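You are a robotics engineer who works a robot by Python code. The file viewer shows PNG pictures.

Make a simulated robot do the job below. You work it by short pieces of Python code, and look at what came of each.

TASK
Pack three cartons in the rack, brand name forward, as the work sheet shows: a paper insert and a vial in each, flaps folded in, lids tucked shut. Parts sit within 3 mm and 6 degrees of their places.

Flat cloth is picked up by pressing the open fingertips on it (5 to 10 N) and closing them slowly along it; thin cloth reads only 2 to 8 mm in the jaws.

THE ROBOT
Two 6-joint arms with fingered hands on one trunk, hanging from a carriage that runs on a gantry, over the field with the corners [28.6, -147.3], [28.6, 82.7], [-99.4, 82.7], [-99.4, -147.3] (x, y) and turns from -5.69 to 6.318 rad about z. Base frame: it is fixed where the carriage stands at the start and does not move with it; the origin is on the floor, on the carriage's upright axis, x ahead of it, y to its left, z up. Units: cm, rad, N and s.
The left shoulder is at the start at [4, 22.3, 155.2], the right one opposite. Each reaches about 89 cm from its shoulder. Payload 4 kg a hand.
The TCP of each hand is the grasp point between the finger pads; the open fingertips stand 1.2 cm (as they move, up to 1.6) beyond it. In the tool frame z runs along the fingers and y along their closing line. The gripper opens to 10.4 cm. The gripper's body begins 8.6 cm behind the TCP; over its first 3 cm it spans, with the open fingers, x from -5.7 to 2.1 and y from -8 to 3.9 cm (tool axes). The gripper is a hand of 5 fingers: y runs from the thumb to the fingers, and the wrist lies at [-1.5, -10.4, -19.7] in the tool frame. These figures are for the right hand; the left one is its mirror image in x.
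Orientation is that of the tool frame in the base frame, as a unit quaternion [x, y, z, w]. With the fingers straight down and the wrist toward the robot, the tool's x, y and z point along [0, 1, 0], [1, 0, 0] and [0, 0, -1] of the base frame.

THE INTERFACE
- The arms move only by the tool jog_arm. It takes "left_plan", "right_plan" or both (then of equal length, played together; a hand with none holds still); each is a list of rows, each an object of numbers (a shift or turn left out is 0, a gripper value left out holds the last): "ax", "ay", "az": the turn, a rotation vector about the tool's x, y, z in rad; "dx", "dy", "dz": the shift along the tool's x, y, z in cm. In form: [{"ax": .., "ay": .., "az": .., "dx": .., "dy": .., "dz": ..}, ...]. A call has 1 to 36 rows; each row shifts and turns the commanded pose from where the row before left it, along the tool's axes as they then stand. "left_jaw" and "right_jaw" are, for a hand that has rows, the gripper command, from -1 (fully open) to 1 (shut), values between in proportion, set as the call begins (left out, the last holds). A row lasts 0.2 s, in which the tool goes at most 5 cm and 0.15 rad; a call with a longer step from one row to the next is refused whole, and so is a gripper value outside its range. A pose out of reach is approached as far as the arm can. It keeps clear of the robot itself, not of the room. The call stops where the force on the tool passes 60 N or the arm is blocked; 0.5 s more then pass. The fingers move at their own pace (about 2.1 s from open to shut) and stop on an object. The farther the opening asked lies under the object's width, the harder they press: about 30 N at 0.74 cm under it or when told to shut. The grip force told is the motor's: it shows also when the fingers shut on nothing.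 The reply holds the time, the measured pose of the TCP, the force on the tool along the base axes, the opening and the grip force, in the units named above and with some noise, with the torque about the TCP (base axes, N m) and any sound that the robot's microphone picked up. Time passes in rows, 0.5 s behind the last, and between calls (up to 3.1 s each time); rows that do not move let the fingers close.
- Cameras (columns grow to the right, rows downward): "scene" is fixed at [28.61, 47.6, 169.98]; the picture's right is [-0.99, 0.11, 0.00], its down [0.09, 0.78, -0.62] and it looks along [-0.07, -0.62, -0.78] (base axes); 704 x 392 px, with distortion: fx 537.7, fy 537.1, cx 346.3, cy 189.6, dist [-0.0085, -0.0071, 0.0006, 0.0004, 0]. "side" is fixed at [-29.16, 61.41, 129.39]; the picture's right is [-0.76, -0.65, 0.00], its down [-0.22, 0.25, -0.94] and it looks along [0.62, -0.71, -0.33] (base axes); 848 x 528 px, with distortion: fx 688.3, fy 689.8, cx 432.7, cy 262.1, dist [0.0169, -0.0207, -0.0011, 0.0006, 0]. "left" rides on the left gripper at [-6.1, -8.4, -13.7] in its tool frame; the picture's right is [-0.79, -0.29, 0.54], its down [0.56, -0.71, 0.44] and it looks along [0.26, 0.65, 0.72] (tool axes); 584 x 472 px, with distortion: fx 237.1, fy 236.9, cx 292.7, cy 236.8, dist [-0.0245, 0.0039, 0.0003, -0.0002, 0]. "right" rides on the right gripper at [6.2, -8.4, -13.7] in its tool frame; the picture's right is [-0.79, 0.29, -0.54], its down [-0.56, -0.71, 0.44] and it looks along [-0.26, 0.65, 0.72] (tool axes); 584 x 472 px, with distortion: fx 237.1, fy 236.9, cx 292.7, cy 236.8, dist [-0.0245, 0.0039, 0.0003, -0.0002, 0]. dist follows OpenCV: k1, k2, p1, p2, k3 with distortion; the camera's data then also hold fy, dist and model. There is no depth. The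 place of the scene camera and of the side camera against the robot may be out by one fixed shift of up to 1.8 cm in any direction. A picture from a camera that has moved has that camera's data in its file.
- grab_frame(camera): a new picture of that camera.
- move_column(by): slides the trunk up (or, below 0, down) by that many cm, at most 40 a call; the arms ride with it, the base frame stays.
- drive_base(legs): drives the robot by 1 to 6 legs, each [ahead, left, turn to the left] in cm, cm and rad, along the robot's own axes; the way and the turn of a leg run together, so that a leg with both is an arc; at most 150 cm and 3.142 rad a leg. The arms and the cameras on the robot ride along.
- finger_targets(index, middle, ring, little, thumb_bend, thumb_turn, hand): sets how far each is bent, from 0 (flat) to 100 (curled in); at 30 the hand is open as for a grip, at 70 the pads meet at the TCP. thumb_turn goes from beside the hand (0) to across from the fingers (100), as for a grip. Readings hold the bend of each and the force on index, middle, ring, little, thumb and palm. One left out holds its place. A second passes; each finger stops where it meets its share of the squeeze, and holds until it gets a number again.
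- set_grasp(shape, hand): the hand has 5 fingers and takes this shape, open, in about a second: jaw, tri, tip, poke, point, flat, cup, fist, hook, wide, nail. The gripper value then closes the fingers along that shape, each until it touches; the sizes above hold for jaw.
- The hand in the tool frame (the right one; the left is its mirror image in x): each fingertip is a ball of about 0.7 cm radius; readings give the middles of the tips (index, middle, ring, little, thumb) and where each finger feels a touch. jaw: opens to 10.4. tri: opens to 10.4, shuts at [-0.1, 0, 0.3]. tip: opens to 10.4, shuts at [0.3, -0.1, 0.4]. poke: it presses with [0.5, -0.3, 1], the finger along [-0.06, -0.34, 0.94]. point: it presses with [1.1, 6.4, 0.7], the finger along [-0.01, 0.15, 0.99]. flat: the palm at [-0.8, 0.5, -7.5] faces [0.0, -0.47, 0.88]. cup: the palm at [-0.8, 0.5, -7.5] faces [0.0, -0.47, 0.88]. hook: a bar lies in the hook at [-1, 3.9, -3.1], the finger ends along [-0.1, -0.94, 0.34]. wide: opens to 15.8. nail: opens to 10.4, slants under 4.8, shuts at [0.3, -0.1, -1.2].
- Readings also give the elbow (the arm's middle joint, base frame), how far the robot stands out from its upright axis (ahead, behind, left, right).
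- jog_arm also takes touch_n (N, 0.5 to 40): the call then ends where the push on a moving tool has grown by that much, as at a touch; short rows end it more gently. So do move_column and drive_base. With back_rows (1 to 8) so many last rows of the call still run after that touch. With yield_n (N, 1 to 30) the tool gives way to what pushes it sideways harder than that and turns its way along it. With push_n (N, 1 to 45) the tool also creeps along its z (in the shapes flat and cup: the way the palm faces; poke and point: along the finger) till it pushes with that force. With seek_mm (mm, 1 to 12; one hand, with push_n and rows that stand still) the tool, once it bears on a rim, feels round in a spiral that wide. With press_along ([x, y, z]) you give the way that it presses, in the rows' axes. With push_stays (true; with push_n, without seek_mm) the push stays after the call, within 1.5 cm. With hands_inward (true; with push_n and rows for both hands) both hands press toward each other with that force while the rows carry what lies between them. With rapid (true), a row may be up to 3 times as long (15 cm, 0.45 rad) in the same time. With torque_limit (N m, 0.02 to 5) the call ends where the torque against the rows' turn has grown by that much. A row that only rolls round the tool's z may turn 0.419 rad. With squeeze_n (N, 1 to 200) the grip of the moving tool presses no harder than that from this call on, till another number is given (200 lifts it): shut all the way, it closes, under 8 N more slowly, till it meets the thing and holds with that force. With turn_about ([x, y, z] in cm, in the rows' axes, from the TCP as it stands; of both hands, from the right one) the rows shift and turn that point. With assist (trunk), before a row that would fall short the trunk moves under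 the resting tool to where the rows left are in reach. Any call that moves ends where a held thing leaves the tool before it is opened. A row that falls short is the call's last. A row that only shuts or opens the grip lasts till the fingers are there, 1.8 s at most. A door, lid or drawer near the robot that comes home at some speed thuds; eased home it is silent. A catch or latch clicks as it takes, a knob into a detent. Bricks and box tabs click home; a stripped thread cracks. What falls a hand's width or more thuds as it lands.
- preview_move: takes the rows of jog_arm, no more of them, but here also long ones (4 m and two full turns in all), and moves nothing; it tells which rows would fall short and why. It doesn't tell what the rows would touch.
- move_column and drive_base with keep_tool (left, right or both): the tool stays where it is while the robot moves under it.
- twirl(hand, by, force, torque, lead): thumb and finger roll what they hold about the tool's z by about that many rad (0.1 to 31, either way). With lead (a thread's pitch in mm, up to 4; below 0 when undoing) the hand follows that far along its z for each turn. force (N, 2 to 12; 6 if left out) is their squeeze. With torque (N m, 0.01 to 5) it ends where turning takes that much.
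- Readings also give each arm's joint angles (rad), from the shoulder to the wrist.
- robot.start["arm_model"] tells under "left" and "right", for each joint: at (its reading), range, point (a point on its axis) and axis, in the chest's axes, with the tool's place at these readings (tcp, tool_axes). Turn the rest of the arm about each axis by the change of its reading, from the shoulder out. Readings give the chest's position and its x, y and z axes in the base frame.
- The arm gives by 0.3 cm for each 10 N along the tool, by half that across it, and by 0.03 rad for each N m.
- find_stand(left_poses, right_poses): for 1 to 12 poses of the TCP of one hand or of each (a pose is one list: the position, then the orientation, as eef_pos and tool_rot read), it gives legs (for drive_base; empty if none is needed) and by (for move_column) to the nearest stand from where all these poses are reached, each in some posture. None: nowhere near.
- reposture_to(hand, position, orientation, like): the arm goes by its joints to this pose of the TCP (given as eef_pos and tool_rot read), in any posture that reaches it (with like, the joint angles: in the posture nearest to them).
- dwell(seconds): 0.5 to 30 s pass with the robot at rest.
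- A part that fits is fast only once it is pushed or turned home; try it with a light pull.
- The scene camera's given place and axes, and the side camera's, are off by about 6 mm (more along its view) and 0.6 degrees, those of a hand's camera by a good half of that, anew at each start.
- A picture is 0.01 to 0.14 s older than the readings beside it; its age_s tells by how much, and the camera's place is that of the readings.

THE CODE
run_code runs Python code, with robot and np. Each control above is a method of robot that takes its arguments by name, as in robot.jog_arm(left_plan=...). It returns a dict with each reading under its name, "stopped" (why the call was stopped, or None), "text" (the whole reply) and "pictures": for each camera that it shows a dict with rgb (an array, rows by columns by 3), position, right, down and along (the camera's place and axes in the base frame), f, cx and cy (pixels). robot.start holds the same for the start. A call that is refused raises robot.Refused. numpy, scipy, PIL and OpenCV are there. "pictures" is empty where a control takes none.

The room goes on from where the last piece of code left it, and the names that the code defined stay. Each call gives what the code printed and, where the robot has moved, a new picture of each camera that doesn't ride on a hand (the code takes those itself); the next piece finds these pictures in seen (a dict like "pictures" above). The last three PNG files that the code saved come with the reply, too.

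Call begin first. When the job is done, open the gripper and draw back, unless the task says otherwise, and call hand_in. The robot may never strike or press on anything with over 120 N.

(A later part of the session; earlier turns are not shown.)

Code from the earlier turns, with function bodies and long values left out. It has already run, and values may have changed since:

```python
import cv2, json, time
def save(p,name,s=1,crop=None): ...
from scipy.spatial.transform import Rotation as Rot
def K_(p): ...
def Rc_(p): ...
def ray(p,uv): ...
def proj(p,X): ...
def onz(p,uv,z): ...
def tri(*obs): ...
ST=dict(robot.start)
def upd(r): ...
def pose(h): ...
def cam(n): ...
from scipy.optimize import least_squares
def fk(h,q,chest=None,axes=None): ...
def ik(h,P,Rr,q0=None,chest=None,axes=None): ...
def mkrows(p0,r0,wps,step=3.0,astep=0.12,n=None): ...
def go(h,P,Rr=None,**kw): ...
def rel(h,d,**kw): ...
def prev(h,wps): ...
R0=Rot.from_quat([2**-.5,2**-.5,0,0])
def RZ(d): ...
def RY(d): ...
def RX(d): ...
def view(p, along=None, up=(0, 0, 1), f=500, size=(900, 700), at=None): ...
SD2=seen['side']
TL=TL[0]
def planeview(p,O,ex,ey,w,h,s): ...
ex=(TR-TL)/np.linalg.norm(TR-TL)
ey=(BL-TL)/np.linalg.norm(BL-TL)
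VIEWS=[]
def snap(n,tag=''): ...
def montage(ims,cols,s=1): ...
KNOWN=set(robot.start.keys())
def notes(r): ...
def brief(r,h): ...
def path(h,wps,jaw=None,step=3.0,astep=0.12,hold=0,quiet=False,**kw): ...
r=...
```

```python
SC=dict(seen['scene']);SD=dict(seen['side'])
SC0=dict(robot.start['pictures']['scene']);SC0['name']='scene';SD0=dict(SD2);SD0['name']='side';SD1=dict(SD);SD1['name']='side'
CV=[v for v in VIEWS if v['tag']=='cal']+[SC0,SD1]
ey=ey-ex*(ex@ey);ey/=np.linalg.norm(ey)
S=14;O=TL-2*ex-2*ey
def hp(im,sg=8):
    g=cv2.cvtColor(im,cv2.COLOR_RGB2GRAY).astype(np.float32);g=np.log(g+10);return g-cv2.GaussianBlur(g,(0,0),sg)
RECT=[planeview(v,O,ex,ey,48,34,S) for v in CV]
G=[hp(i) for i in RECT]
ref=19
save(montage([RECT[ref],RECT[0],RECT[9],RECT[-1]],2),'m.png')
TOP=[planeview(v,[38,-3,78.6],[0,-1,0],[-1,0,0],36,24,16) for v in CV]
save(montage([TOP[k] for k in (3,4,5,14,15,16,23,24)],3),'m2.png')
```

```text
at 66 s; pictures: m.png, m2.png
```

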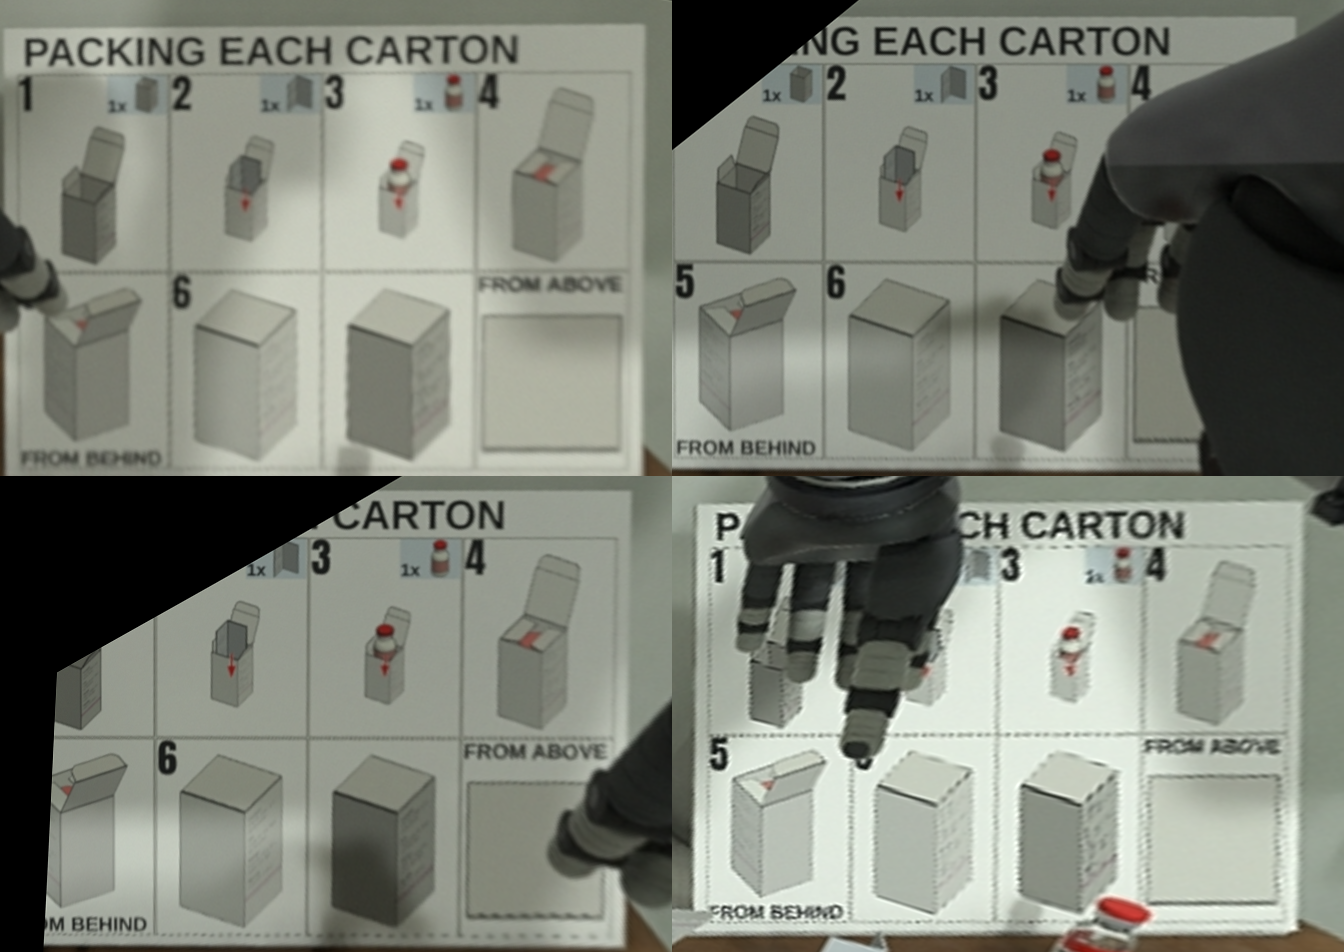

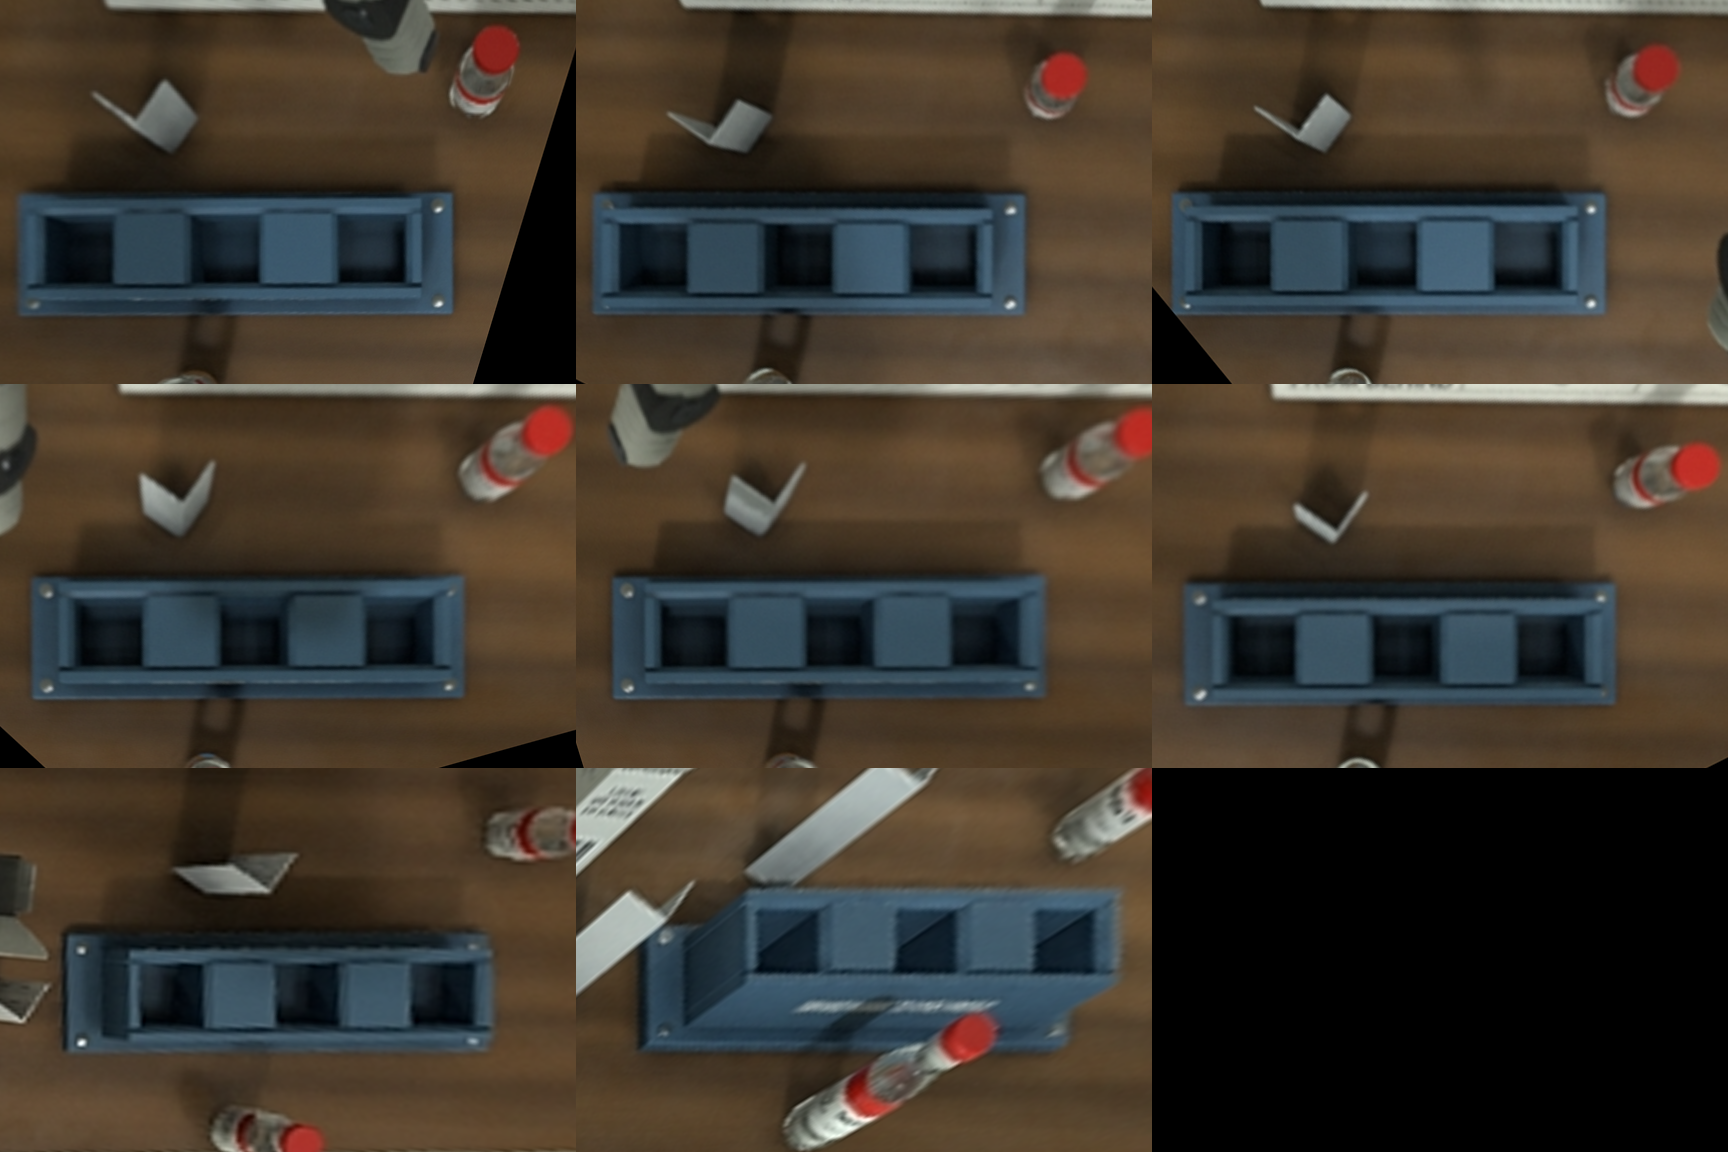

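```python
feat=[(40,52),(110,52),(200,52),(300,52),(400,52),(490,52),(30,92),(140,95),(183,92),(290,95),(335,92),(445,95),(490,92),(95,180),(90,240),(245,175),(245,220),(400,175),(398,215),(550,170),(570,110),(550,240),(180,290),(325,272),(500,285),(600,285),(100,320),(245,325),(395,325),(50,452),(130,452),(240,435),(390,435),(490,440),(612,440),(90,415)]
obs=[];X0=[];hw=24;sr=42
for (u,v) in feat:
    T=G[ref][v-hw:v+hw+1,u-hw:u+hw+1]
    if T.shape!=(2*hw+1,2*hw+1): continue
    j=len(X0);X0.append(O+ex*u/S+ey*v/S)
    for k,g in enumerate(G):
        gp=cv2.copyMakeBorder(g,80,80,80,80,cv2.BORDER_CONSTANT,value=0)
        W=gp[80+v-hw-sr:80+v+hw+sr+1,80+u-hw-sr:80+u+hw+sr+1]
        m=cv2.matchTemplate(W,T,cv2.TM_CCOEFF_NORMED);_,mx,_,(a,b)=cv2.minMaxLoc(m)
        if mx<0.8 or a in(0,2*sr) or b in(0,2*sr): continue
        da=0.5*(m[b,a-1]-m[b,a+1])/(m[b,a-1]-2*mx+m[b,a+1]);db=0.5*(m[b-1,a]-m[b+1,a])/(m[b-1,a]-2*mx+m[b+1,a])
        X=O+ex*(u+a+da-sr)/S+ey*(v+b+db-sr)/S
        obs.append((k,j,proj(CV[k],X),1.))
nsheet=len(X0)
for (u,v) in [(42,207),(42,303),(442,208),(442,303)]:
    j=len(X0);X0.append(np.array([38-v/16,-3-u/16,78.6]))
    for k,t in enumerate(TOP):
        uu=u+(35 if k>=23 else 0);vv=v-(28 if k>=23 else 0)
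        W=t[vv-24:vv+25,uu-26:uu+27].astype(float)
        g=cv2.GaussianBlur(W[...,0],(0,0),2.0); bl=cv2.GaussianBlur(W[...,2]-W[...,0],(0,0),5)
        sc=g-cv2.GaussianBlur(g,(0,0),5);sc[bl<10]=0
        b,a=np.unravel_index(np.argmax(sc),sc.shape)
        if sc[b,a]<22 or min(a,b)<5 or a>47 or b>43: continue
        w=np.clip(g[b-5:b+6,a-5:a+6]-0.5*(g[b,a]+g[b-5:b+6,a-5:a+6].min()),0,None);yy,xx=np.mgrid[-5:6,-5:6]
        X=[38-(vv-24+b+(w*yy).sum()/w.sum())/16,-3-(uu-26+a+(w*xx).sum()/w.sum())/16,78.6]
        obs.append((k,j,proj(CV[k],X),.7))
X0=np.array(X0);print(len(obs),[sum(o[0]==k for o in obs) for k in range(len(CV))],[sum(o[1]==j for o in obs) for j in range(nsheet,len(X0))])
names=['left','right','scene','side']
def fixcam(p,c):
    q=dict(p);M=Rc_(p);q['position']=np.array(p['position'])+M@c[:3];M2=M@Rot.from_rotvec(c[3:6]).as_matrix()
    q['right'],q['down'],q['along']=M2.T;return q
byv=[[o for o in obs if o[0]==k] for k in range(len(CV))]
def resid(x,pv=True,ret=False):
    C=x[:24].reshape(4,6);X=x[24:24+3*len(X0)].reshape(-1,3);D=x[24+3*len(X0):].reshape(-1,6);out=[]
    for k,v in enumerate(CV):
        if not byv[k]: continue
        c=C[names.index(v['name'])]+(D[k] if k<23 else 0)
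        uv=np.atleast_2d(proj(fixcam(v,c),X[[o[1] for o in byv[k]]]))
        out.append(((uv-np.array([o[2] for o in byv[k]]))*np.array([o[3] for o in byv[k]])[:,None]).ravel()/0.3)
    if ret: return out
    out.append((C/np.array([[.4]*3+[.007]*3]*2+[[1.5]*3+[.012]*3]*2)).ravel())
    out.append((D/np.array([.03]*3+[.001]*3)).ravel());out.append(((X-X0)/5).ravel())
    return np.concatenate(out)
x0=np.r_[np.zeros(24),X0.ravel(),np.zeros(6*23)]
t=time.time();sol=least_squares(resid,x0,loss='soft_l1',x_scale='jac',max_nfev=25);print(time.time()-t)
x=sol.x;np.set_printoptions(precision=3);print(x[:24].reshape(4,6)*[1,1,1,57.3,57.3,57.3]);print([round(float(np.median(np.abs(o))*.3),2) for o in resid(x,ret=True)])
print(x[24+3*len(X0):].reshape(-1,6).std(0));XS=x[24:24+3*len(X0)].reshape(-1,3);print(XS[nsheet:])
J=sol.jac;cov=np.linalg.inv(J.T@J);print(np.sqrt(np.diag(cov))[:24].reshape(4,6)*[1,1,1,57.3,57.3,57.3])
```

```text
546 [24, 21, 17, 8, 19, 20, 22, 24, 22, 24, 16, 18, 22, 22, 31, 21, 18, 21, 27, 37, 13, 10, 33, 32, 24] [11, 15, 15, 18]
56.084240674972534
[[ 0.11  -0.171 -0.125 -0.046 -0.074  0.35 ]
 [-0.006  0.421 -0.046 -0.26   0.323  0.077]
 [ 0.92   0.444 -2.823 -0.226  0.655 -0.116]
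 [ 0.187  0.077 -4.61  -0.125  0.045  0.154]]
[0.04, 0.04, 0.05, 0.18, 0.08, 0.07, 0.05, 0.06, 0.04, 0.1, 0.11, 0.18, 0.11, 0.1, 0.08, 0.1, 0.1, 0.18, 0.12, 0.05, 0.12, 0.09, 0.07, 0.07, 0.09]
[0.102 0.109 0.115 0.001 0.001 0.001]
[[ 24.78   -6.059  79.291]
 [ 18.92   -6.064  79.291]
 [ 24.701 -30.739  79.249]
 [ 18.903 -30.701  79.222]]
[[0.055 0.054 0.067 0.072 0.071 0.089]
 [0.069 0.054 0.061 0.07  0.078 0.09 ]
 [0.246 0.2   0.47  0.1   0.123 0.113]
 [0.27  0.263 0.51  0.12  0.122 0.104]]
at 66 s; pictures: none, as the robot has not moved
```

```python
from scipy.sparse import lil_matrix
SIG=np.array([.1]*3+[.002]*3)
def resid(x,ret=False):
    C=x[:24].reshape(4,6);X=x[24:24+3*len(X0)].reshape(-1,3);D=x[24+3*len(X0):].reshape(-1,6);out=[]
    for k,v in enumerate(CV):
        c=C[names.index(v['name'])]+(D[k] if k<23 else 0)
        uv=np.atleast_2d(proj(fixcam(v,c),X[[o[1] for o in byv[k]]]))
        e=((uv-np.array([o[2] for o in byv[k]]))*np.array([o[3] for o in byv[k]])[:,None]).ravel()/0.15
        out.append(e if ret else np.sign(e)*np.sqrt(2*(np.sqrt(1+e*e)-1)))
    if ret: return out
    out.append((C/np.array([[.3]*3+[.006]*3]*2+[[2.5]*3+[.012]*3]*2)).ravel())
    out.append((D/SIG).ravel());out.append(((X-X0)/20).ravel())
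    return np.concatenate(out)
t=time.time();sol=least_squares(resid,x,x_scale='jac',max_nfev=15);print(time.time()-t)
x=sol.x;print(x[:24].reshape(4,6)*[1,1,1,57.3,57.3,57.3]);print([round(float(np.median(np.abs(o))*.15),2) for o in resid(x,ret=True)])
D=x[24+3*len(X0):].reshape(-1,6);print(D.std(0));XS=x[24:24+3*len(X0)].reshape(-1,3);print(XS[nsheet:])
J=sol.jac;cov=np.linalg.inv(J.T@J);print(np.sqrt(np.diag(cov))[:24].reshape(4,6)*[1,1,1,57.3,57.3,57.3])
for k in range(23): print(k,Rc_(CV[k])@D[k,:3],Rc_(CV[k])@D[k,3:]*57.3)
CAL={n:x[6*i:6*i+6].copy() for i,n in enumerate(names)}
CVF=[fixcam(v,CAL[v['name']]+(D[k] if k<23 else 0)) for k,v in enumerate(CV)]
```

```text
39.82633090019226
[[ 0.084 -0.151 -0.087  0.06  -0.067  0.147]
 [-0.265  0.261 -0.151 -0.134  0.448 -0.14 ]
 [ 1.09   0.204  0.268 -0.043  0.565 -0.069]
 [ 0.867  0.142 -1.257  0.193 -0.05   0.081]]
[0.03, 0.03, 0.03, 0.1, 0.05, 0.05, 0.04, 0.04, 0.03, 0.05, 0.14, 0.07, 0.08, 0.05, 0.06, 0.05, 0.06, 0.15, 0.08, 0.04, 0.12, 0.06, 0.04, 0.06, 0.08]
[0.059 0.063 0.053 0.002 0.001 0.001]
[[ 24.618  -6.473  80.419]
 [ 18.945  -6.485  80.408]
 [ 24.58  -30.328  80.464]
 [ 18.975 -30.316  80.402]]
[[0.068 0.064 0.085 0.072 0.073 0.084]
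 [0.074 0.059 0.08  0.074 0.07  0.084]
 [0.166 0.146 0.386 0.072 0.088 0.089]
 [0.194 0.177 0.412 0.08  0.098 0.077]]
0 [-0.029  0.092  0.008] [ 0.068 -0.035  0.05 ]
1 [ 0.002 -0.06   0.048] [0.062 0.013 0.079]
2 [-0.028 -0.004 -0.009] [ 0.003 -0.032  0.049]
3 [-0.032  0.147  0.037] [ 0.035 -0.066 -0.055]
4 [-0.068  0.048  0.03 ] [-0.015  0.069  0.049]
5 [ 0.035 -0.035 -0.087] [ 0.005 -0.038 -0.025]
6 [-0.015 -0.077  0.021] [-0.031  0.009  0.024]
7 [-0.051  0.057  0.066] [-0.015 -0.054  0.108]
8 [-0.018 -0.092 -0.066] [-0.009 -0.008 -0.054]
9 [ 0.015 -0.032 -0.049] [ 0.035 -0.012  0.018]
10 [0.009 0.118 0.025] [-0.018  0.194 -0.194]
11 [-0.068 -0.132  0.013] [-0.052 -0.025 -0.067]
12 [ 0.026 -0.15   0.061] [0.138 0.001 0.013]
13 [ 0.084 -0.015  0.058] [-0.041  0.109  0.093]
14 [-0.024  0.008 -0.005] [-0.055 -0.074 -0.137]
15 [ 0.071  0.072 -0.034] [ 0.     0.046 -0.113]
16 [ 0.027  0.068 -0.036] [-0.111  0.054 -0.002]
17 [ 0.003 -0.036  0.061] [0.116 0.169 0.097]
18 [ 0.021  0.05  -0.116] [0.052 0.005 0.047]
19 [-0.074  0.061  0.013] [-0.039 -0.108  0.01 ]
20 [ 0.047 -0.022 -0.03 ] [ 0.016 -0.034  0.089]
21 [ 0.027 -0.104 -0.022] [-0.084 -0.073 -0.008]
22 [0.046 0.036 0.011] [-0.011 -0.101 -0.004]
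at 66 s; pictures: none, as the robot has not moved
```

```python
def proj(p,X):
    X=np.array(X,float);Xc=(X.reshape(-1,3)-p['position'])@np.array([p['right'],p['down'],p['along']]).T
    x=Xc[:,0]/Xc[:,2];y=Xc[:,1]/Xc[:,2];r2=x*x+y*y;k1,k2,p1,p2,k3=p['dist'];g=1+k1*r2+k2*r2*r2
    return np.stack([p['f']*(x*g+2*p1*x*y+p2*(r2+2*x*x))+p['cx'],p['fy']*(y*g+p1*(r2+2*y*y)+2*p2*x*y)+p['cy']],1).reshape(X.shape[:-1]+(2,))
def gn(f,x,it=10,eps=1e-5,lam=1e-6,verbose=False):
    x=np.array(x,float);r=f(x)
    for i in range(it):
        J=np.array([(f(x+eps*e)-r)/eps for e in np.eye(len(x))]).T;H=J.T@J
        for _ in range(8):
            dx=-np.linalg.solve(H+lam*np.diag(np.diag(H))+1e-12*np.eye(len(x)),J.T@r);r2=f(x+dx)
            if r2@r2<r@r: x=x+dx;lam/=5;break
            lam=max(lam*10,1e-7)
        else: break
        d=r@r-r2@r2;r=r2
        if verbose: print(i,r@r)
        if d<1e-3: break
    return x,np.linalg.pinv(H)
SIG=np.array([.07]*3+[.0015]*3)
t=time.time();x,cov=gn(resid,x,it=14,verbose=True);print(time.time()-t)
print(x[:24].reshape(4,6)*[1,1,1,57.3,57.3,57.3]);print([round(float(np.median(np.abs(o))*.15),2) for o in resid(x,ret=True)])
D=x[24+3*len(X0):].reshape(-1,6);print(D.std(0));XS=x[24:24+3*len(X0)].reshape(-1,3);print(XS[nsheet:])
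print(np.sqrt(np.diag(cov))[:24].reshape(4,6)*[1,1,1,57.3,57.3,57.3]);print(np.sqrt(np.diag(cov))[24+3*nsheet:24+3*len(X0)])
CAL={n:x[6*i:6*i+6].copy() for i,n in enumerate(names)}
CVF=[fixcam(v,CAL[v['name']]+(D[k] if k<23 else 0)) for k,v in enumerate(CV)]
```

```text
0 8372.602860836094
1 8372.542564746534
2 8372.537218269435
3 8372.53659346503
9.187986612319946
[[ 0.076 -0.139 -0.068  0.128 -0.014  0.174]
 [-0.276  0.268 -0.152 -0.164  0.503 -0.11 ]
 [ 0.983  0.293  0.305  0.007  0.617 -0.001]
 [ 0.714  0.254 -1.185  0.25   0.036  0.08 ]]
[0.03, 0.03, 0.03, 0.14, 0.05, 0.05, 0.04, 0.04, 0.03, 0.05, 0.15, 0.08, 0.09, 0.05, 0.06, 0.05, 0.06, 0.14, 0.08, 0.03, 0.1, 0.07, 0.04, 0.06, 0.08]
[0.055 0.056 0.051 0.001 0.001 0.001]
[[ 24.64   -6.495  80.408]
 [ 18.969  -6.5    80.394]
 [ 24.575 -30.35   80.454]
 [ 18.97  -30.331  80.398]]
[[0.051 0.048 0.064 0.057 0.059 0.069]
 [0.055 0.044 0.06  0.059 0.057 0.069]
 [0.144 0.124 0.289 0.063 0.076 0.076]
 [0.167 0.157 0.31  0.072 0.084 0.068]]
[0.044 0.057 0.1   0.044 0.057 0.095 0.043 0.052 0.105 0.043 0.051 0.099]
at 66 s; pictures: none, as the robot has not moved
```

```python
rr=resid(x,ret=True)
for k in range(len(CV)):
    e=np.linalg.norm(rr[k].reshape(-1,2),axis=1)*.15
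    byv[k]=[o for o,ee in zip(byv[k],e) if ee<0.5]
print(sum(map(len,byv)))
x,cov=gn(resid,x,it=14,verbose=True)
print(x[:24].reshape(4,6)*[1,1,1,57.3,57.3,57.3])
D=x[24+3*len(X0):].reshape(-1,6);print(D.std(0));XS=x[24:24+3*len(X0)].reshape(-1,3);print(XS[nsheet:])
CAL={n:x[6*i:6*i+6].copy() for i,n in enumerate(names)}
CVF=[fixcam(v,CAL[v['name']]+(D[k] if k<23 else 0)) for k,v in enumerate(CV)]
np.set_printoptions(precision=2)
def snap(n,tag=''):
    p=fixcam(cam(n),CAL[n]); p['name']=n; p['tag']=tag
    if n in('left','right'): p['tcp']=pose(n)
    VIEWS.append(p); return p
r=go('left',[25,-8,103],R0)
r=upd(robot.drive_base(legs=[[5,22,0]])); print(ST['chest position'],notes(r))
SV=[]
for P,Rr in [([30,10,98],R0),([36,16,98],RY(15)*R0),([44,14,98],RZ(-30)*RY(10)*R0),([48,8,99],RZ(-40)*R0),([38,6,99],RZ(-50)*RY(10)*R0)]:
    r=go('left',P,Rr,quiet=True); upd(robot.dwell(seconds=0.5)); SV.append(snap('left','sv'))
save(montage(SV,3),'m.png')
```

```text
520
0 381.947251559207
1 379.95088601937357
2 379.77180137533014
3 379.7538673900735
4 379.75291213382815
[[ 0.078 -0.099 -0.023  0.143  0.001  0.105]
 [-0.266  0.26  -0.111 -0.154  0.457 -0.196]
 [ 0.93   0.372  0.29   0.041  0.64  -0.085]
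 [ 0.761  0.265 -1.209  0.231 -0.003 -0.004]]
[0.056 0.054 0.054 0.001 0.001 0.001]
[[ 24.64   -6.498  80.366]
 [ 18.969  -6.51   80.341]
 [ 24.61  -30.374  80.325]
 [ 18.984 -30.358  80.337]]
left t 67.9 pos [ 24.77  -7.99 103.1 ] F [-0.2, 0.0, 0.3] gap 10.4 gf 0.0 ff [0.0, 0.0, 0.0, 0.0, 0.0, 0.1]  
[-14.81, -13.25, 147.23] []
at 79 s; pictures: scene, side, m.png
```

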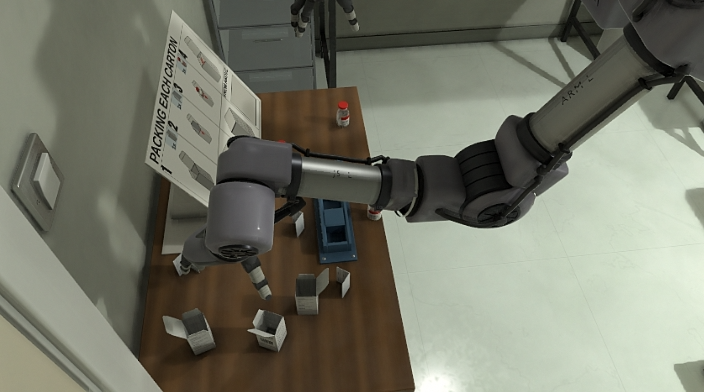

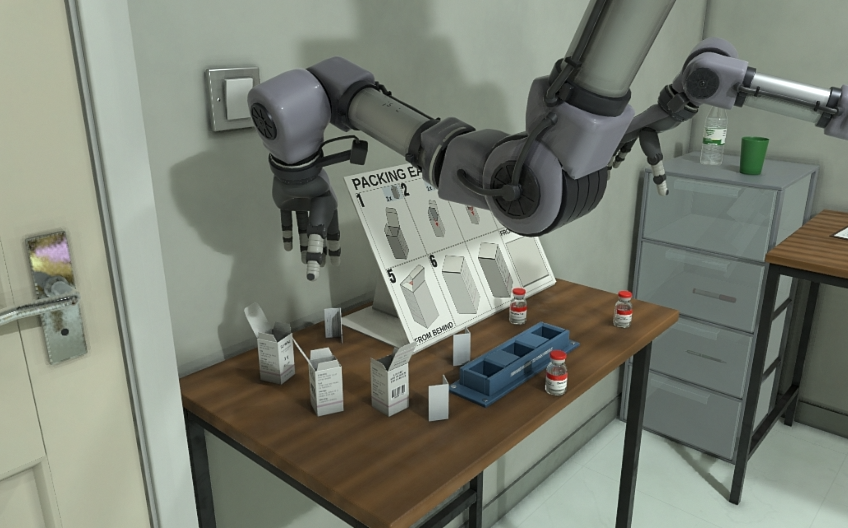

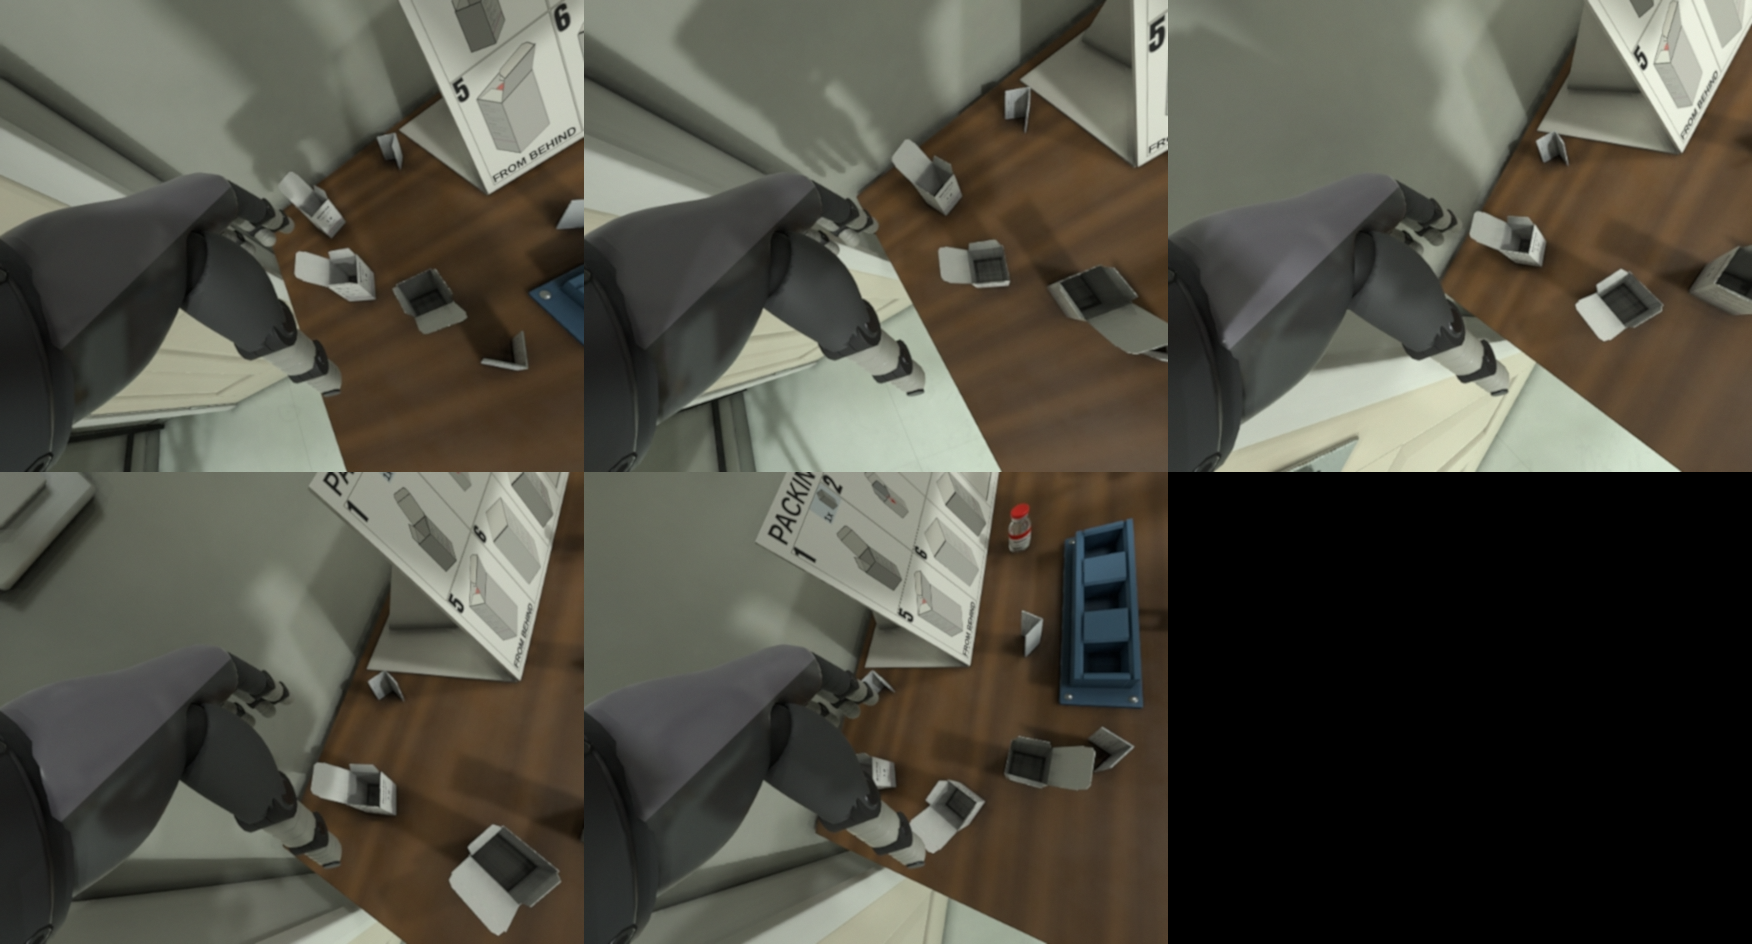

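```python
SCf=fixcam(SC0,CAL['scene']);SDf=fixcam(SD0,CAL['side'])
def zoom(p,at,w=12,px=440,up=None,gain=1.0):
    at=np.array(at,float);d=np.linalg.norm(at-p['position']);a=(at-p['position'])/d
    if up is None: up=(0,0,1) if a[2]>-0.9 else (1,0,0)
    v=view(p,at=at,up=up,f=px*d/w,size=(px,px))
    if gain!=1: v['rgb']=np.clip(v['rgb'].astype(float)*gain,0,255).astype(np.uint8)
    return v
def draw(v,segs,col=(0,255,0)):
    im=np.ascontiguousarray(v['rgb'] if isinstance(v,dict) else v).copy()
    for a,b in segs:
        u=proj(v,np.array([a,b]))*16
        cv2.line(im,tuple(map(int,u[0])),tuple(map(int,u[1])),col,1,cv2.LINE_AA,4)
    w=dict(v);w['rgb']=im;return w
for uv in [(200,335),(269,330),(307,295),(186,265),(297,222),(343,283)]: print(onz(SCf,uv,82.5))
cA=[28,1.5,84];
Z=[zoom(v,[27.5,2,84.5],14,560,gain=1.3) for v in (SV[0],SV[1],SV[4],SDf,CVF[22],CVF[3])]
save(montage(Z,3),'m.png')
```

```text
[47.11  7.56 82.5 ]
[35.43  7.98 82.5 ]
[28.48  2.08 82.5 ]
[50.37 -6.62 82.5 ]
[ 29.27 -14.08  82.5 ]
[21.8   0.41 82.5 ]
at 79 s; pictures: m.png
```

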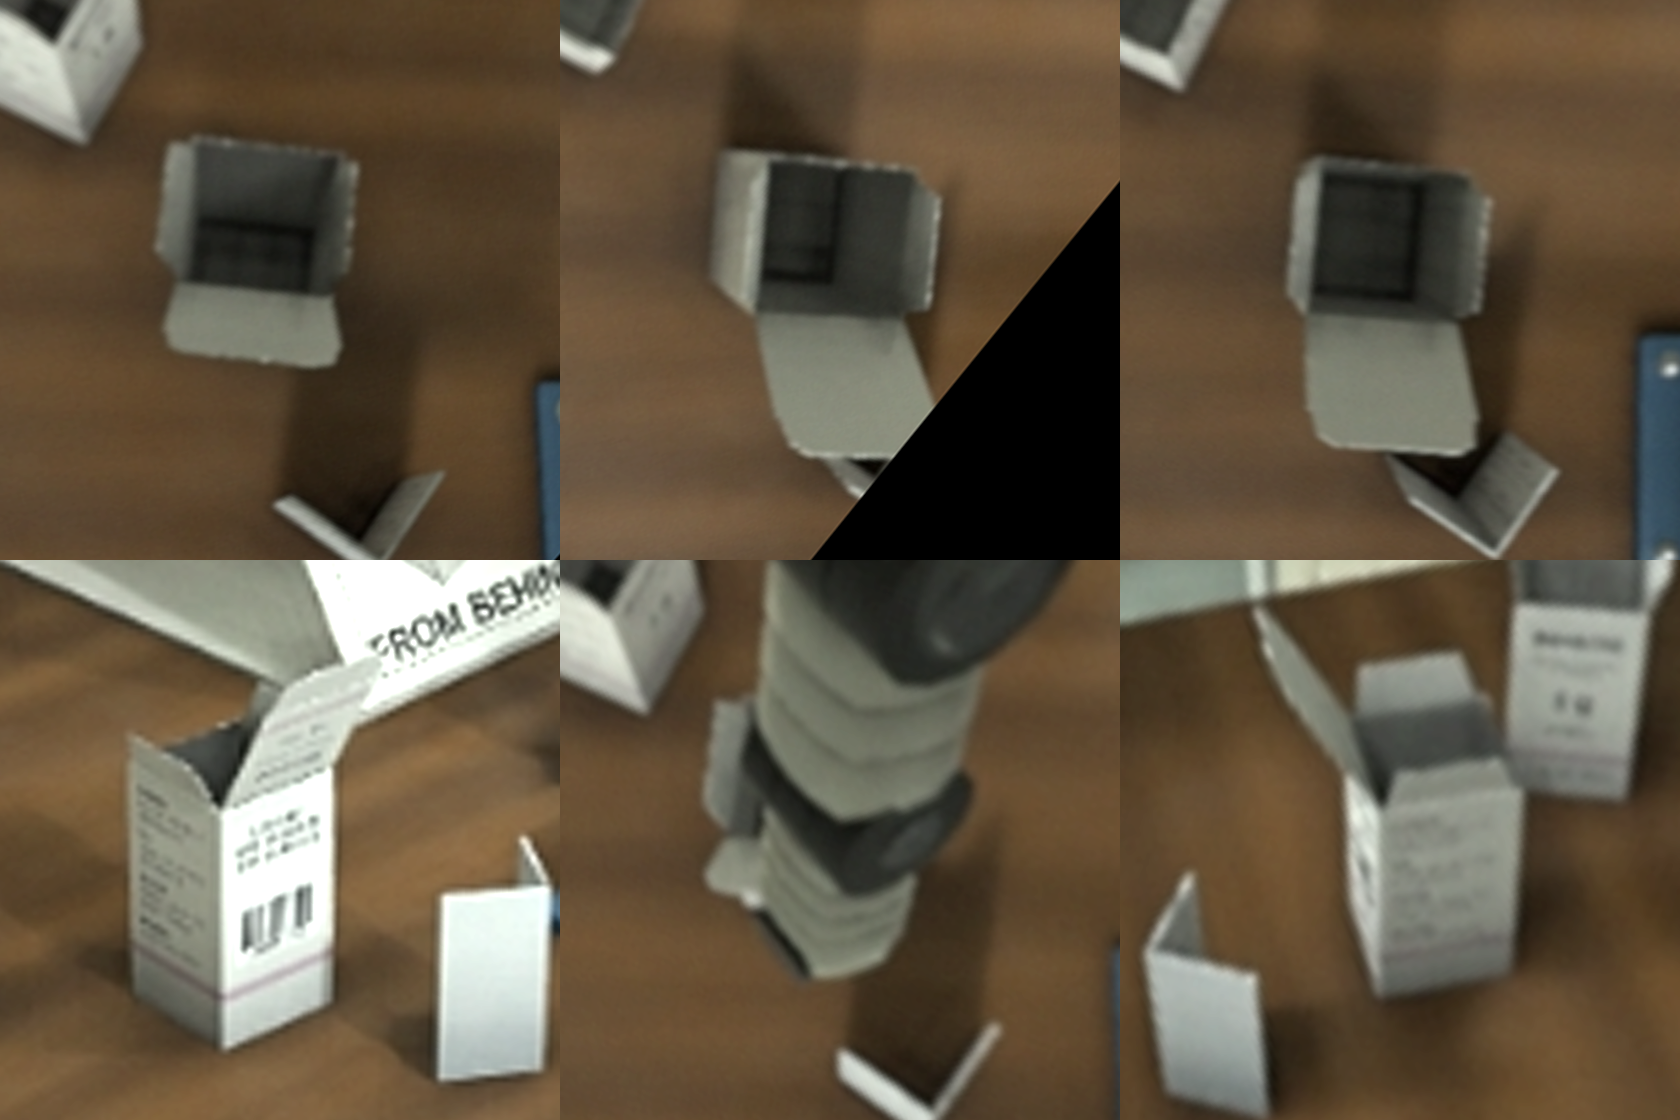

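```python
for n,o in dict(FL=[(0,(192,137)),(2,(198,160))],FR=[(0,(340,152)),(2,(352,176)),(5,(402,225)),(1,(355,172))],HL=[(0,(178,283)),(2,(186,313)),(3,(222,245)),(1,(196,313))],HR=[(0,(333,296)),(2,(339,322)),(5,(263,248)),(1,(343,319))],bHR=[(3,(333,443)),(5,(261,437))],
   lidtipL=[(0,(178,355)),(2,(207,443)),(1,(243,453)),(3,(322,108))],lidtipR=[(0,(328,365)),(2,(345,453)),(3,(378,97))],
   flapL1=[(0,(170,145)),(3,(131,174)),(5,(338,92))],flapL2=[(0,(156,245)),(5,(240,105))],flapR1=[(0,(358,165)),(2,(373,200)),(1,(382,198))],flapR2=[(0,(350,272)),(2,(362,312)),(1,(372,306))]).items():
    print(n,tri(*[(Z[k],uv) for k,uv in o]))
print([onz(Z[3],uv,80) for uv in [(225,490),(333,443),(135,438)]],[onz(Z[5],uv,80) for uv in [(261,437),(392,412)]])
ZB=[zoom(v,[36,8.5,84.5],14,560,gain=1.2) for v in (SV[0],SV[1],SV[2],SV[3],SDf,SCf)]
save(montage(ZB,3),'m.png')
ZC=[zoom(v,[47.5,8,84.5],14,560,gain=1.2) for v in (SV[1],SV[2],SV[3],CVF[2],SDf,SCf)]
save(montage(ZC,3),'m2.png')
```

```text
FL (array([30.39,  4.21, 86.79]), [0.01, 0.01])
FR (array([30.15,  0.71, 86.7 ]), [0.02, 0.13, 0.02, 0.13])
HL (array([26.98,  4.5 , 86.6 ]), [0.06, 0.09, 0.05, 0.11])
HR (array([26.71,  0.96, 86.69]), [0.07, 0.08, 0.05, 0.12])
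bHR (array([26.61,  1.05, 79.77]), [0.07, 0.07])
lidtipL (array([24.64,  4.23, 90.84]), [0.11, 0.14, 0.32, 0.5])
lidtipR (array([24.47,  1.56, 90.48]), [0.08, 0.12, 0.15])
flapL1 (array([29.9 ,  4.76, 87.69]), [0.08, 0.06, 0.09])
flapL2 (array([27.45,  4.95, 87.86]), [0.03, 0.03])
flapR1 (array([29.59,  0.33, 87.36]), [0.06, 0.12, 0.1])
flapR2 (array([27.07,  0.55, 87.32]), [0.06, 0.14, 0.13])
[array([26.61,  4.89, 80.  ]), array([26.25,  1.35, 80.  ]), array([30.05,  4.69, 80.  ])] [array([26.62,  0.92, 80.  ]), array([30.21,  0.66, 80.  ])]
at 79 s; pictures: m.png, m2.png
```

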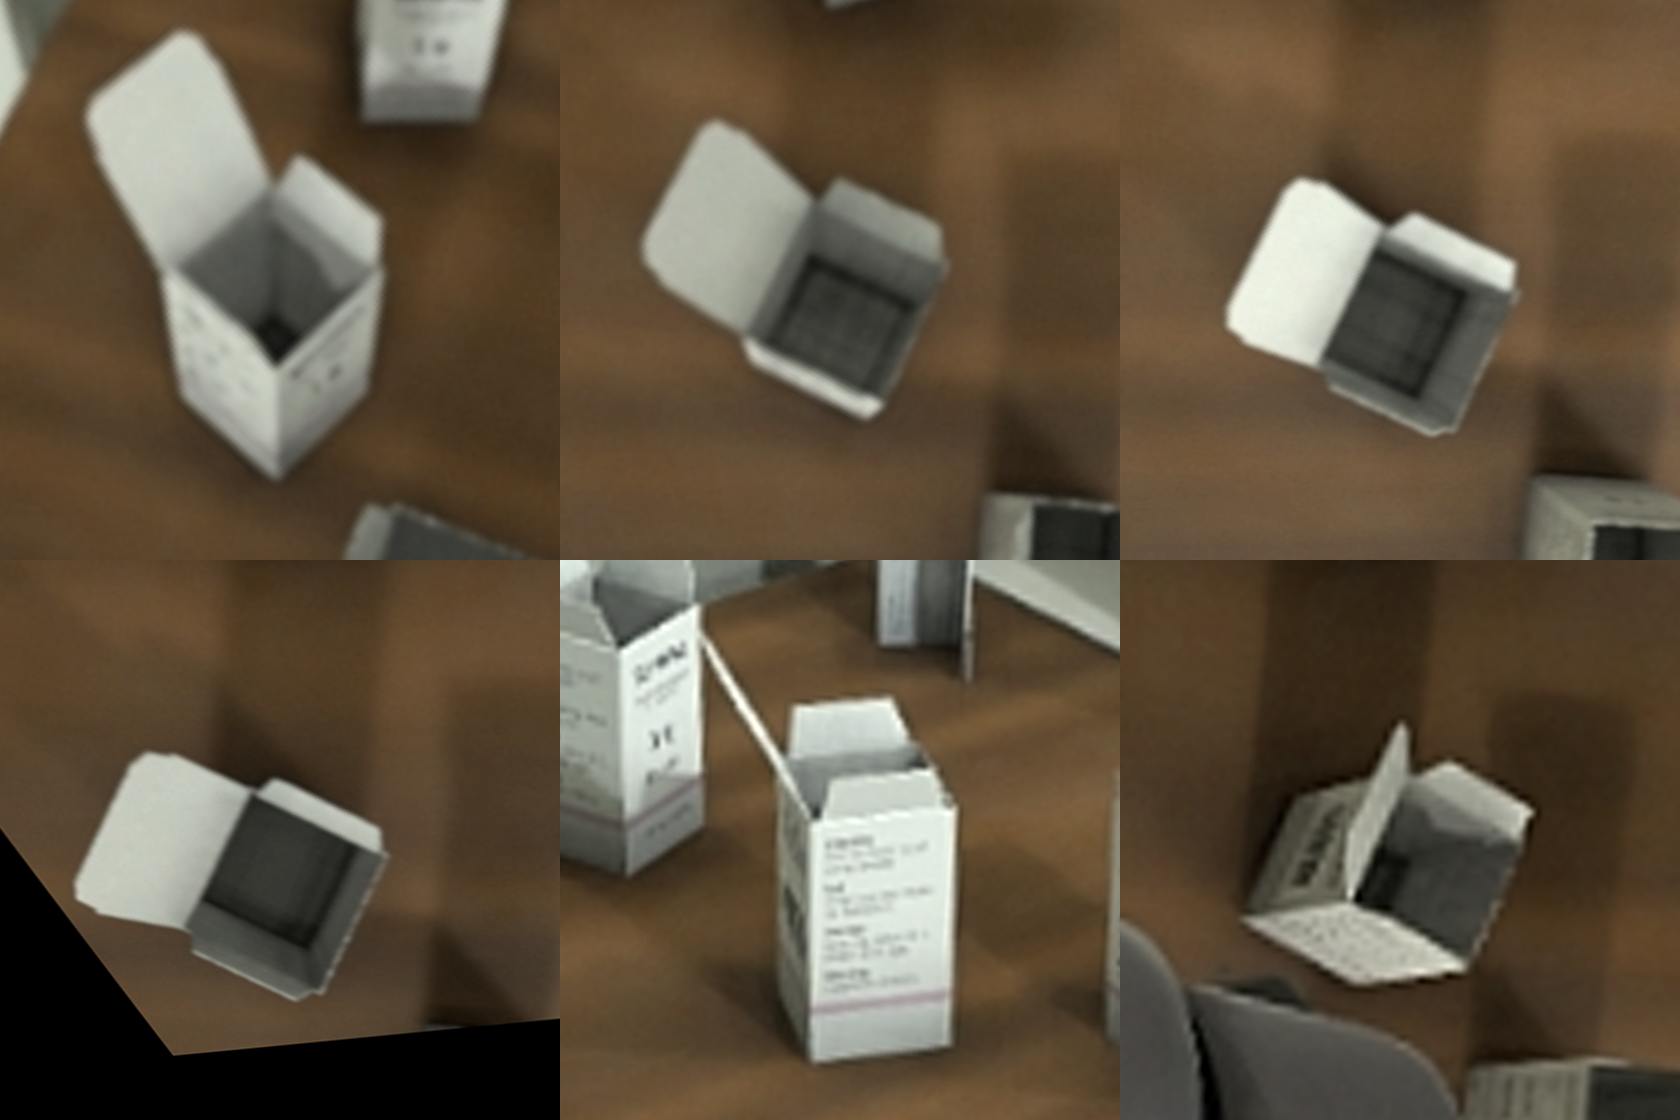

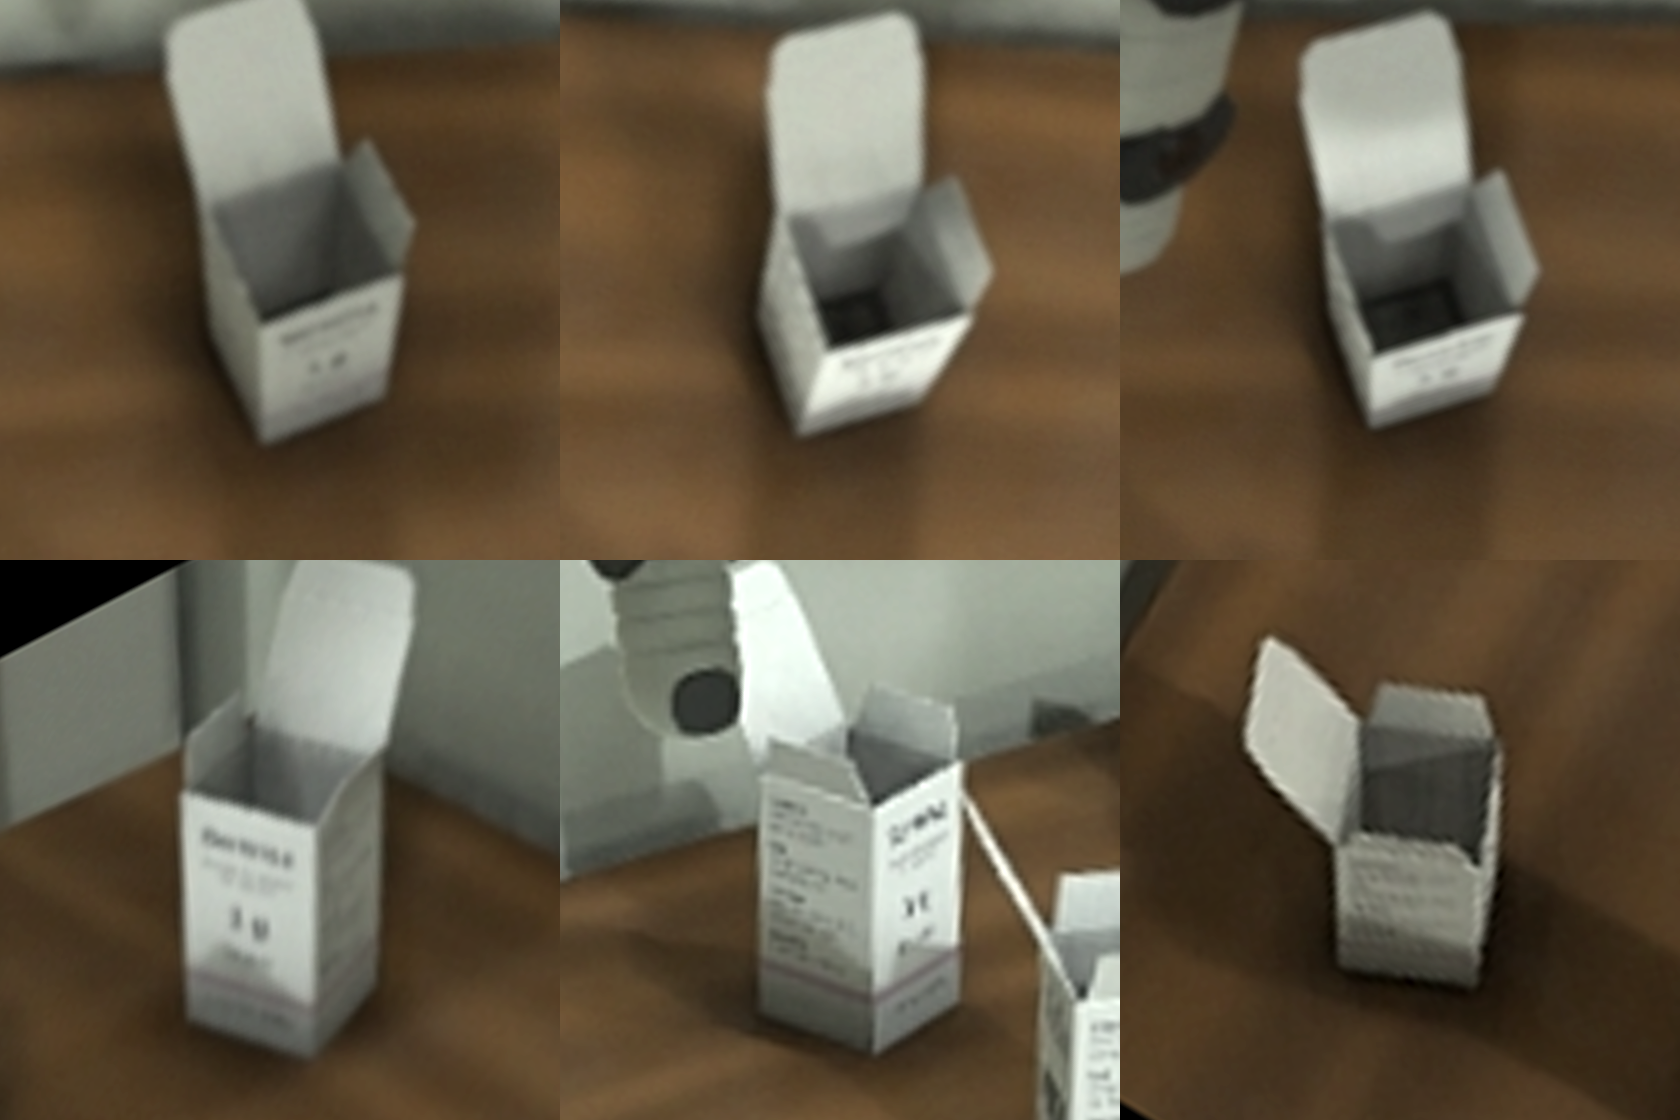

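```python
def cpts(c,W=3.6,Dp=3.6,H=6.8,z0=79.85,tilt=(0,0)):
    Rm=RZ(c[2])*Rot.from_rotvec([tilt[0],tilt[1],0]);o=np.array([c[0],c[1],z0]);d={}
    for n,(a,b) in dict(FL=(-1,1),FR=(-1,-1),BL=(1,1),BR=(1,-1)).items():
        d[n]=o+Rm.apply([a*Dp/2,b*W/2,H]);d['b'+n]=o+Rm.apply([a*Dp/2,b*W/2,0])
    return d
oA=[(Z[0],'FR',(190,135)),(Z[2],'FR',(197,158)),(Z[0],'FL',(341,150)),(Z[2],'FL',(353,174)),(Z[5],'FL',(403,225)),(Z[1],'FL',(357,171)),(Z[0],'BR',(178,283)),(Z[2],'BR',(186,313)),(Z[3],'BR',(222,245)),(Z[1],'BR',(196,313)),(Z[0],'BL',(333,296)),(Z[2],'BL',(339,322)),(Z[5],'BL',(263,248)),(Z[1],'BL',(343,319)),(Z[3],'bBR',(225,490)),(Z[3],'bBL',(333,443)),(Z[3],'bFR',(135,438)),(Z[5],'bBL',(261,437)),(Z[5],'bFL',(392,412))]
oB=[(ZB[0],'BL',(163,273)),(ZB[0],'BR',(273,188)),(ZB[0],'FR',(384,269)),(ZB[0],'FL',(277,370)),(ZB[0],'bFL',(277,481)),(ZB[0],'bFR',(370,390)),(ZB[0],'bBL',(181,396)),(ZB[1],'BR',(254,200)),(ZB[1],'FR',(388,264)),(ZB[1],'BL',(184,333)),(ZB[2],'BR',(264,228)),(ZB[2],'FR',(400,294)),(ZB[2],'FL',(336,431)),(ZB[2],'BL',(198,367)),(ZB[3],'BR',(252,230)),(ZB[3],'FR',(389,294)),(ZB[3],'FL',(323,432)),(ZB[3],'BL',(186,369)),(ZB[4],'BL',(250,260)),(ZB[4],'FL',(397,246)),(ZB[4],'bBL',(252,502)),(ZB[4],'bFL',(391,486))]
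oC=[(ZC[0],'FL',(262,324)),(ZC[0],'FR',(405,273)),(ZC[0],'BL',(203,206)),(ZC[0],'BR',(340,160)),(ZC[0],'bFL',(264,444)),(ZC[0],'bFR',(385,398)),(ZC[1],'FL',(269,351)),(ZC[1],'FR',(413,312)),(ZC[1],'BL',(217,216)),(ZC[1],'BR',(360,183)),(ZC[1],'bFL',(240,437)),(ZC[2],'FL',(252,355)),(ZC[2],'FR',(402,311)),(ZC[2],'BL',(204,220)),(ZC[2],'BR',(352,181)),(ZC[2],'bFL',(251,430)),(ZC[2],'bFR',(371,393)),(ZC[3],'FL',(183,232)),(ZC[3],'FR',(318,266)),(ZC[3],'bFL',(186,462)),(ZC[3],'bFR',(313,499)),(ZC[3],'bBR',(379,426)),(ZC[4],'FL',(311,246)),(ZC[4],'FR',(402,200)),(ZC[4],'bFL',(315,494)),(ZC[4],'bFR',(401,444)),(ZC[4],'bBL',(199,455))]
def f(x):
    out=[]
    for i,o in enumerate((oA,oB,oC)):
        d=cpts(x[3*i:3*i+3],*x[9:13])
        for v,n,uv in o: out.append((proj(v,d[n])-uv)/3)
    return np.concatenate(out)
s=least_squares(f,[28.5,2.6,176,36,8.5,64,47,8,15,3.6,3.6,6.8,79.85],loss='soft_l1');print(s.x,np.abs(s.fun).mean()*3)
CA,CB,CC=s.x[:9].reshape(3,3)
def top(v,x0,y0,w,h,z,s): return planeview(v,[x0,y0,z],[0,-1,0],[-1,0,0],w,h,s)
ims=[np.clip(top(CVF[k],27,-5,27,10,82.9,40).astype(float)*1.6,0,255) for k in (4,5,15,16)]
save(montage(ims,1),'m.png')
ZR=[zoom(v,[21.8,-18.4,82],30,800,gain=1.5,up=(0,0,1)) for v in (SV[4],CVF[7],CVF[18],SDf)]
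save(montage(ZR,2),'m2.png')
```

```text
[ 28.57   2.62 175.75  34.97   8.35  64.04  47.14   7.52  18.17   3.59   3.54   6.89  79.78] 2.92885710470748
at 79 s; pictures: m.png, m2.png
```

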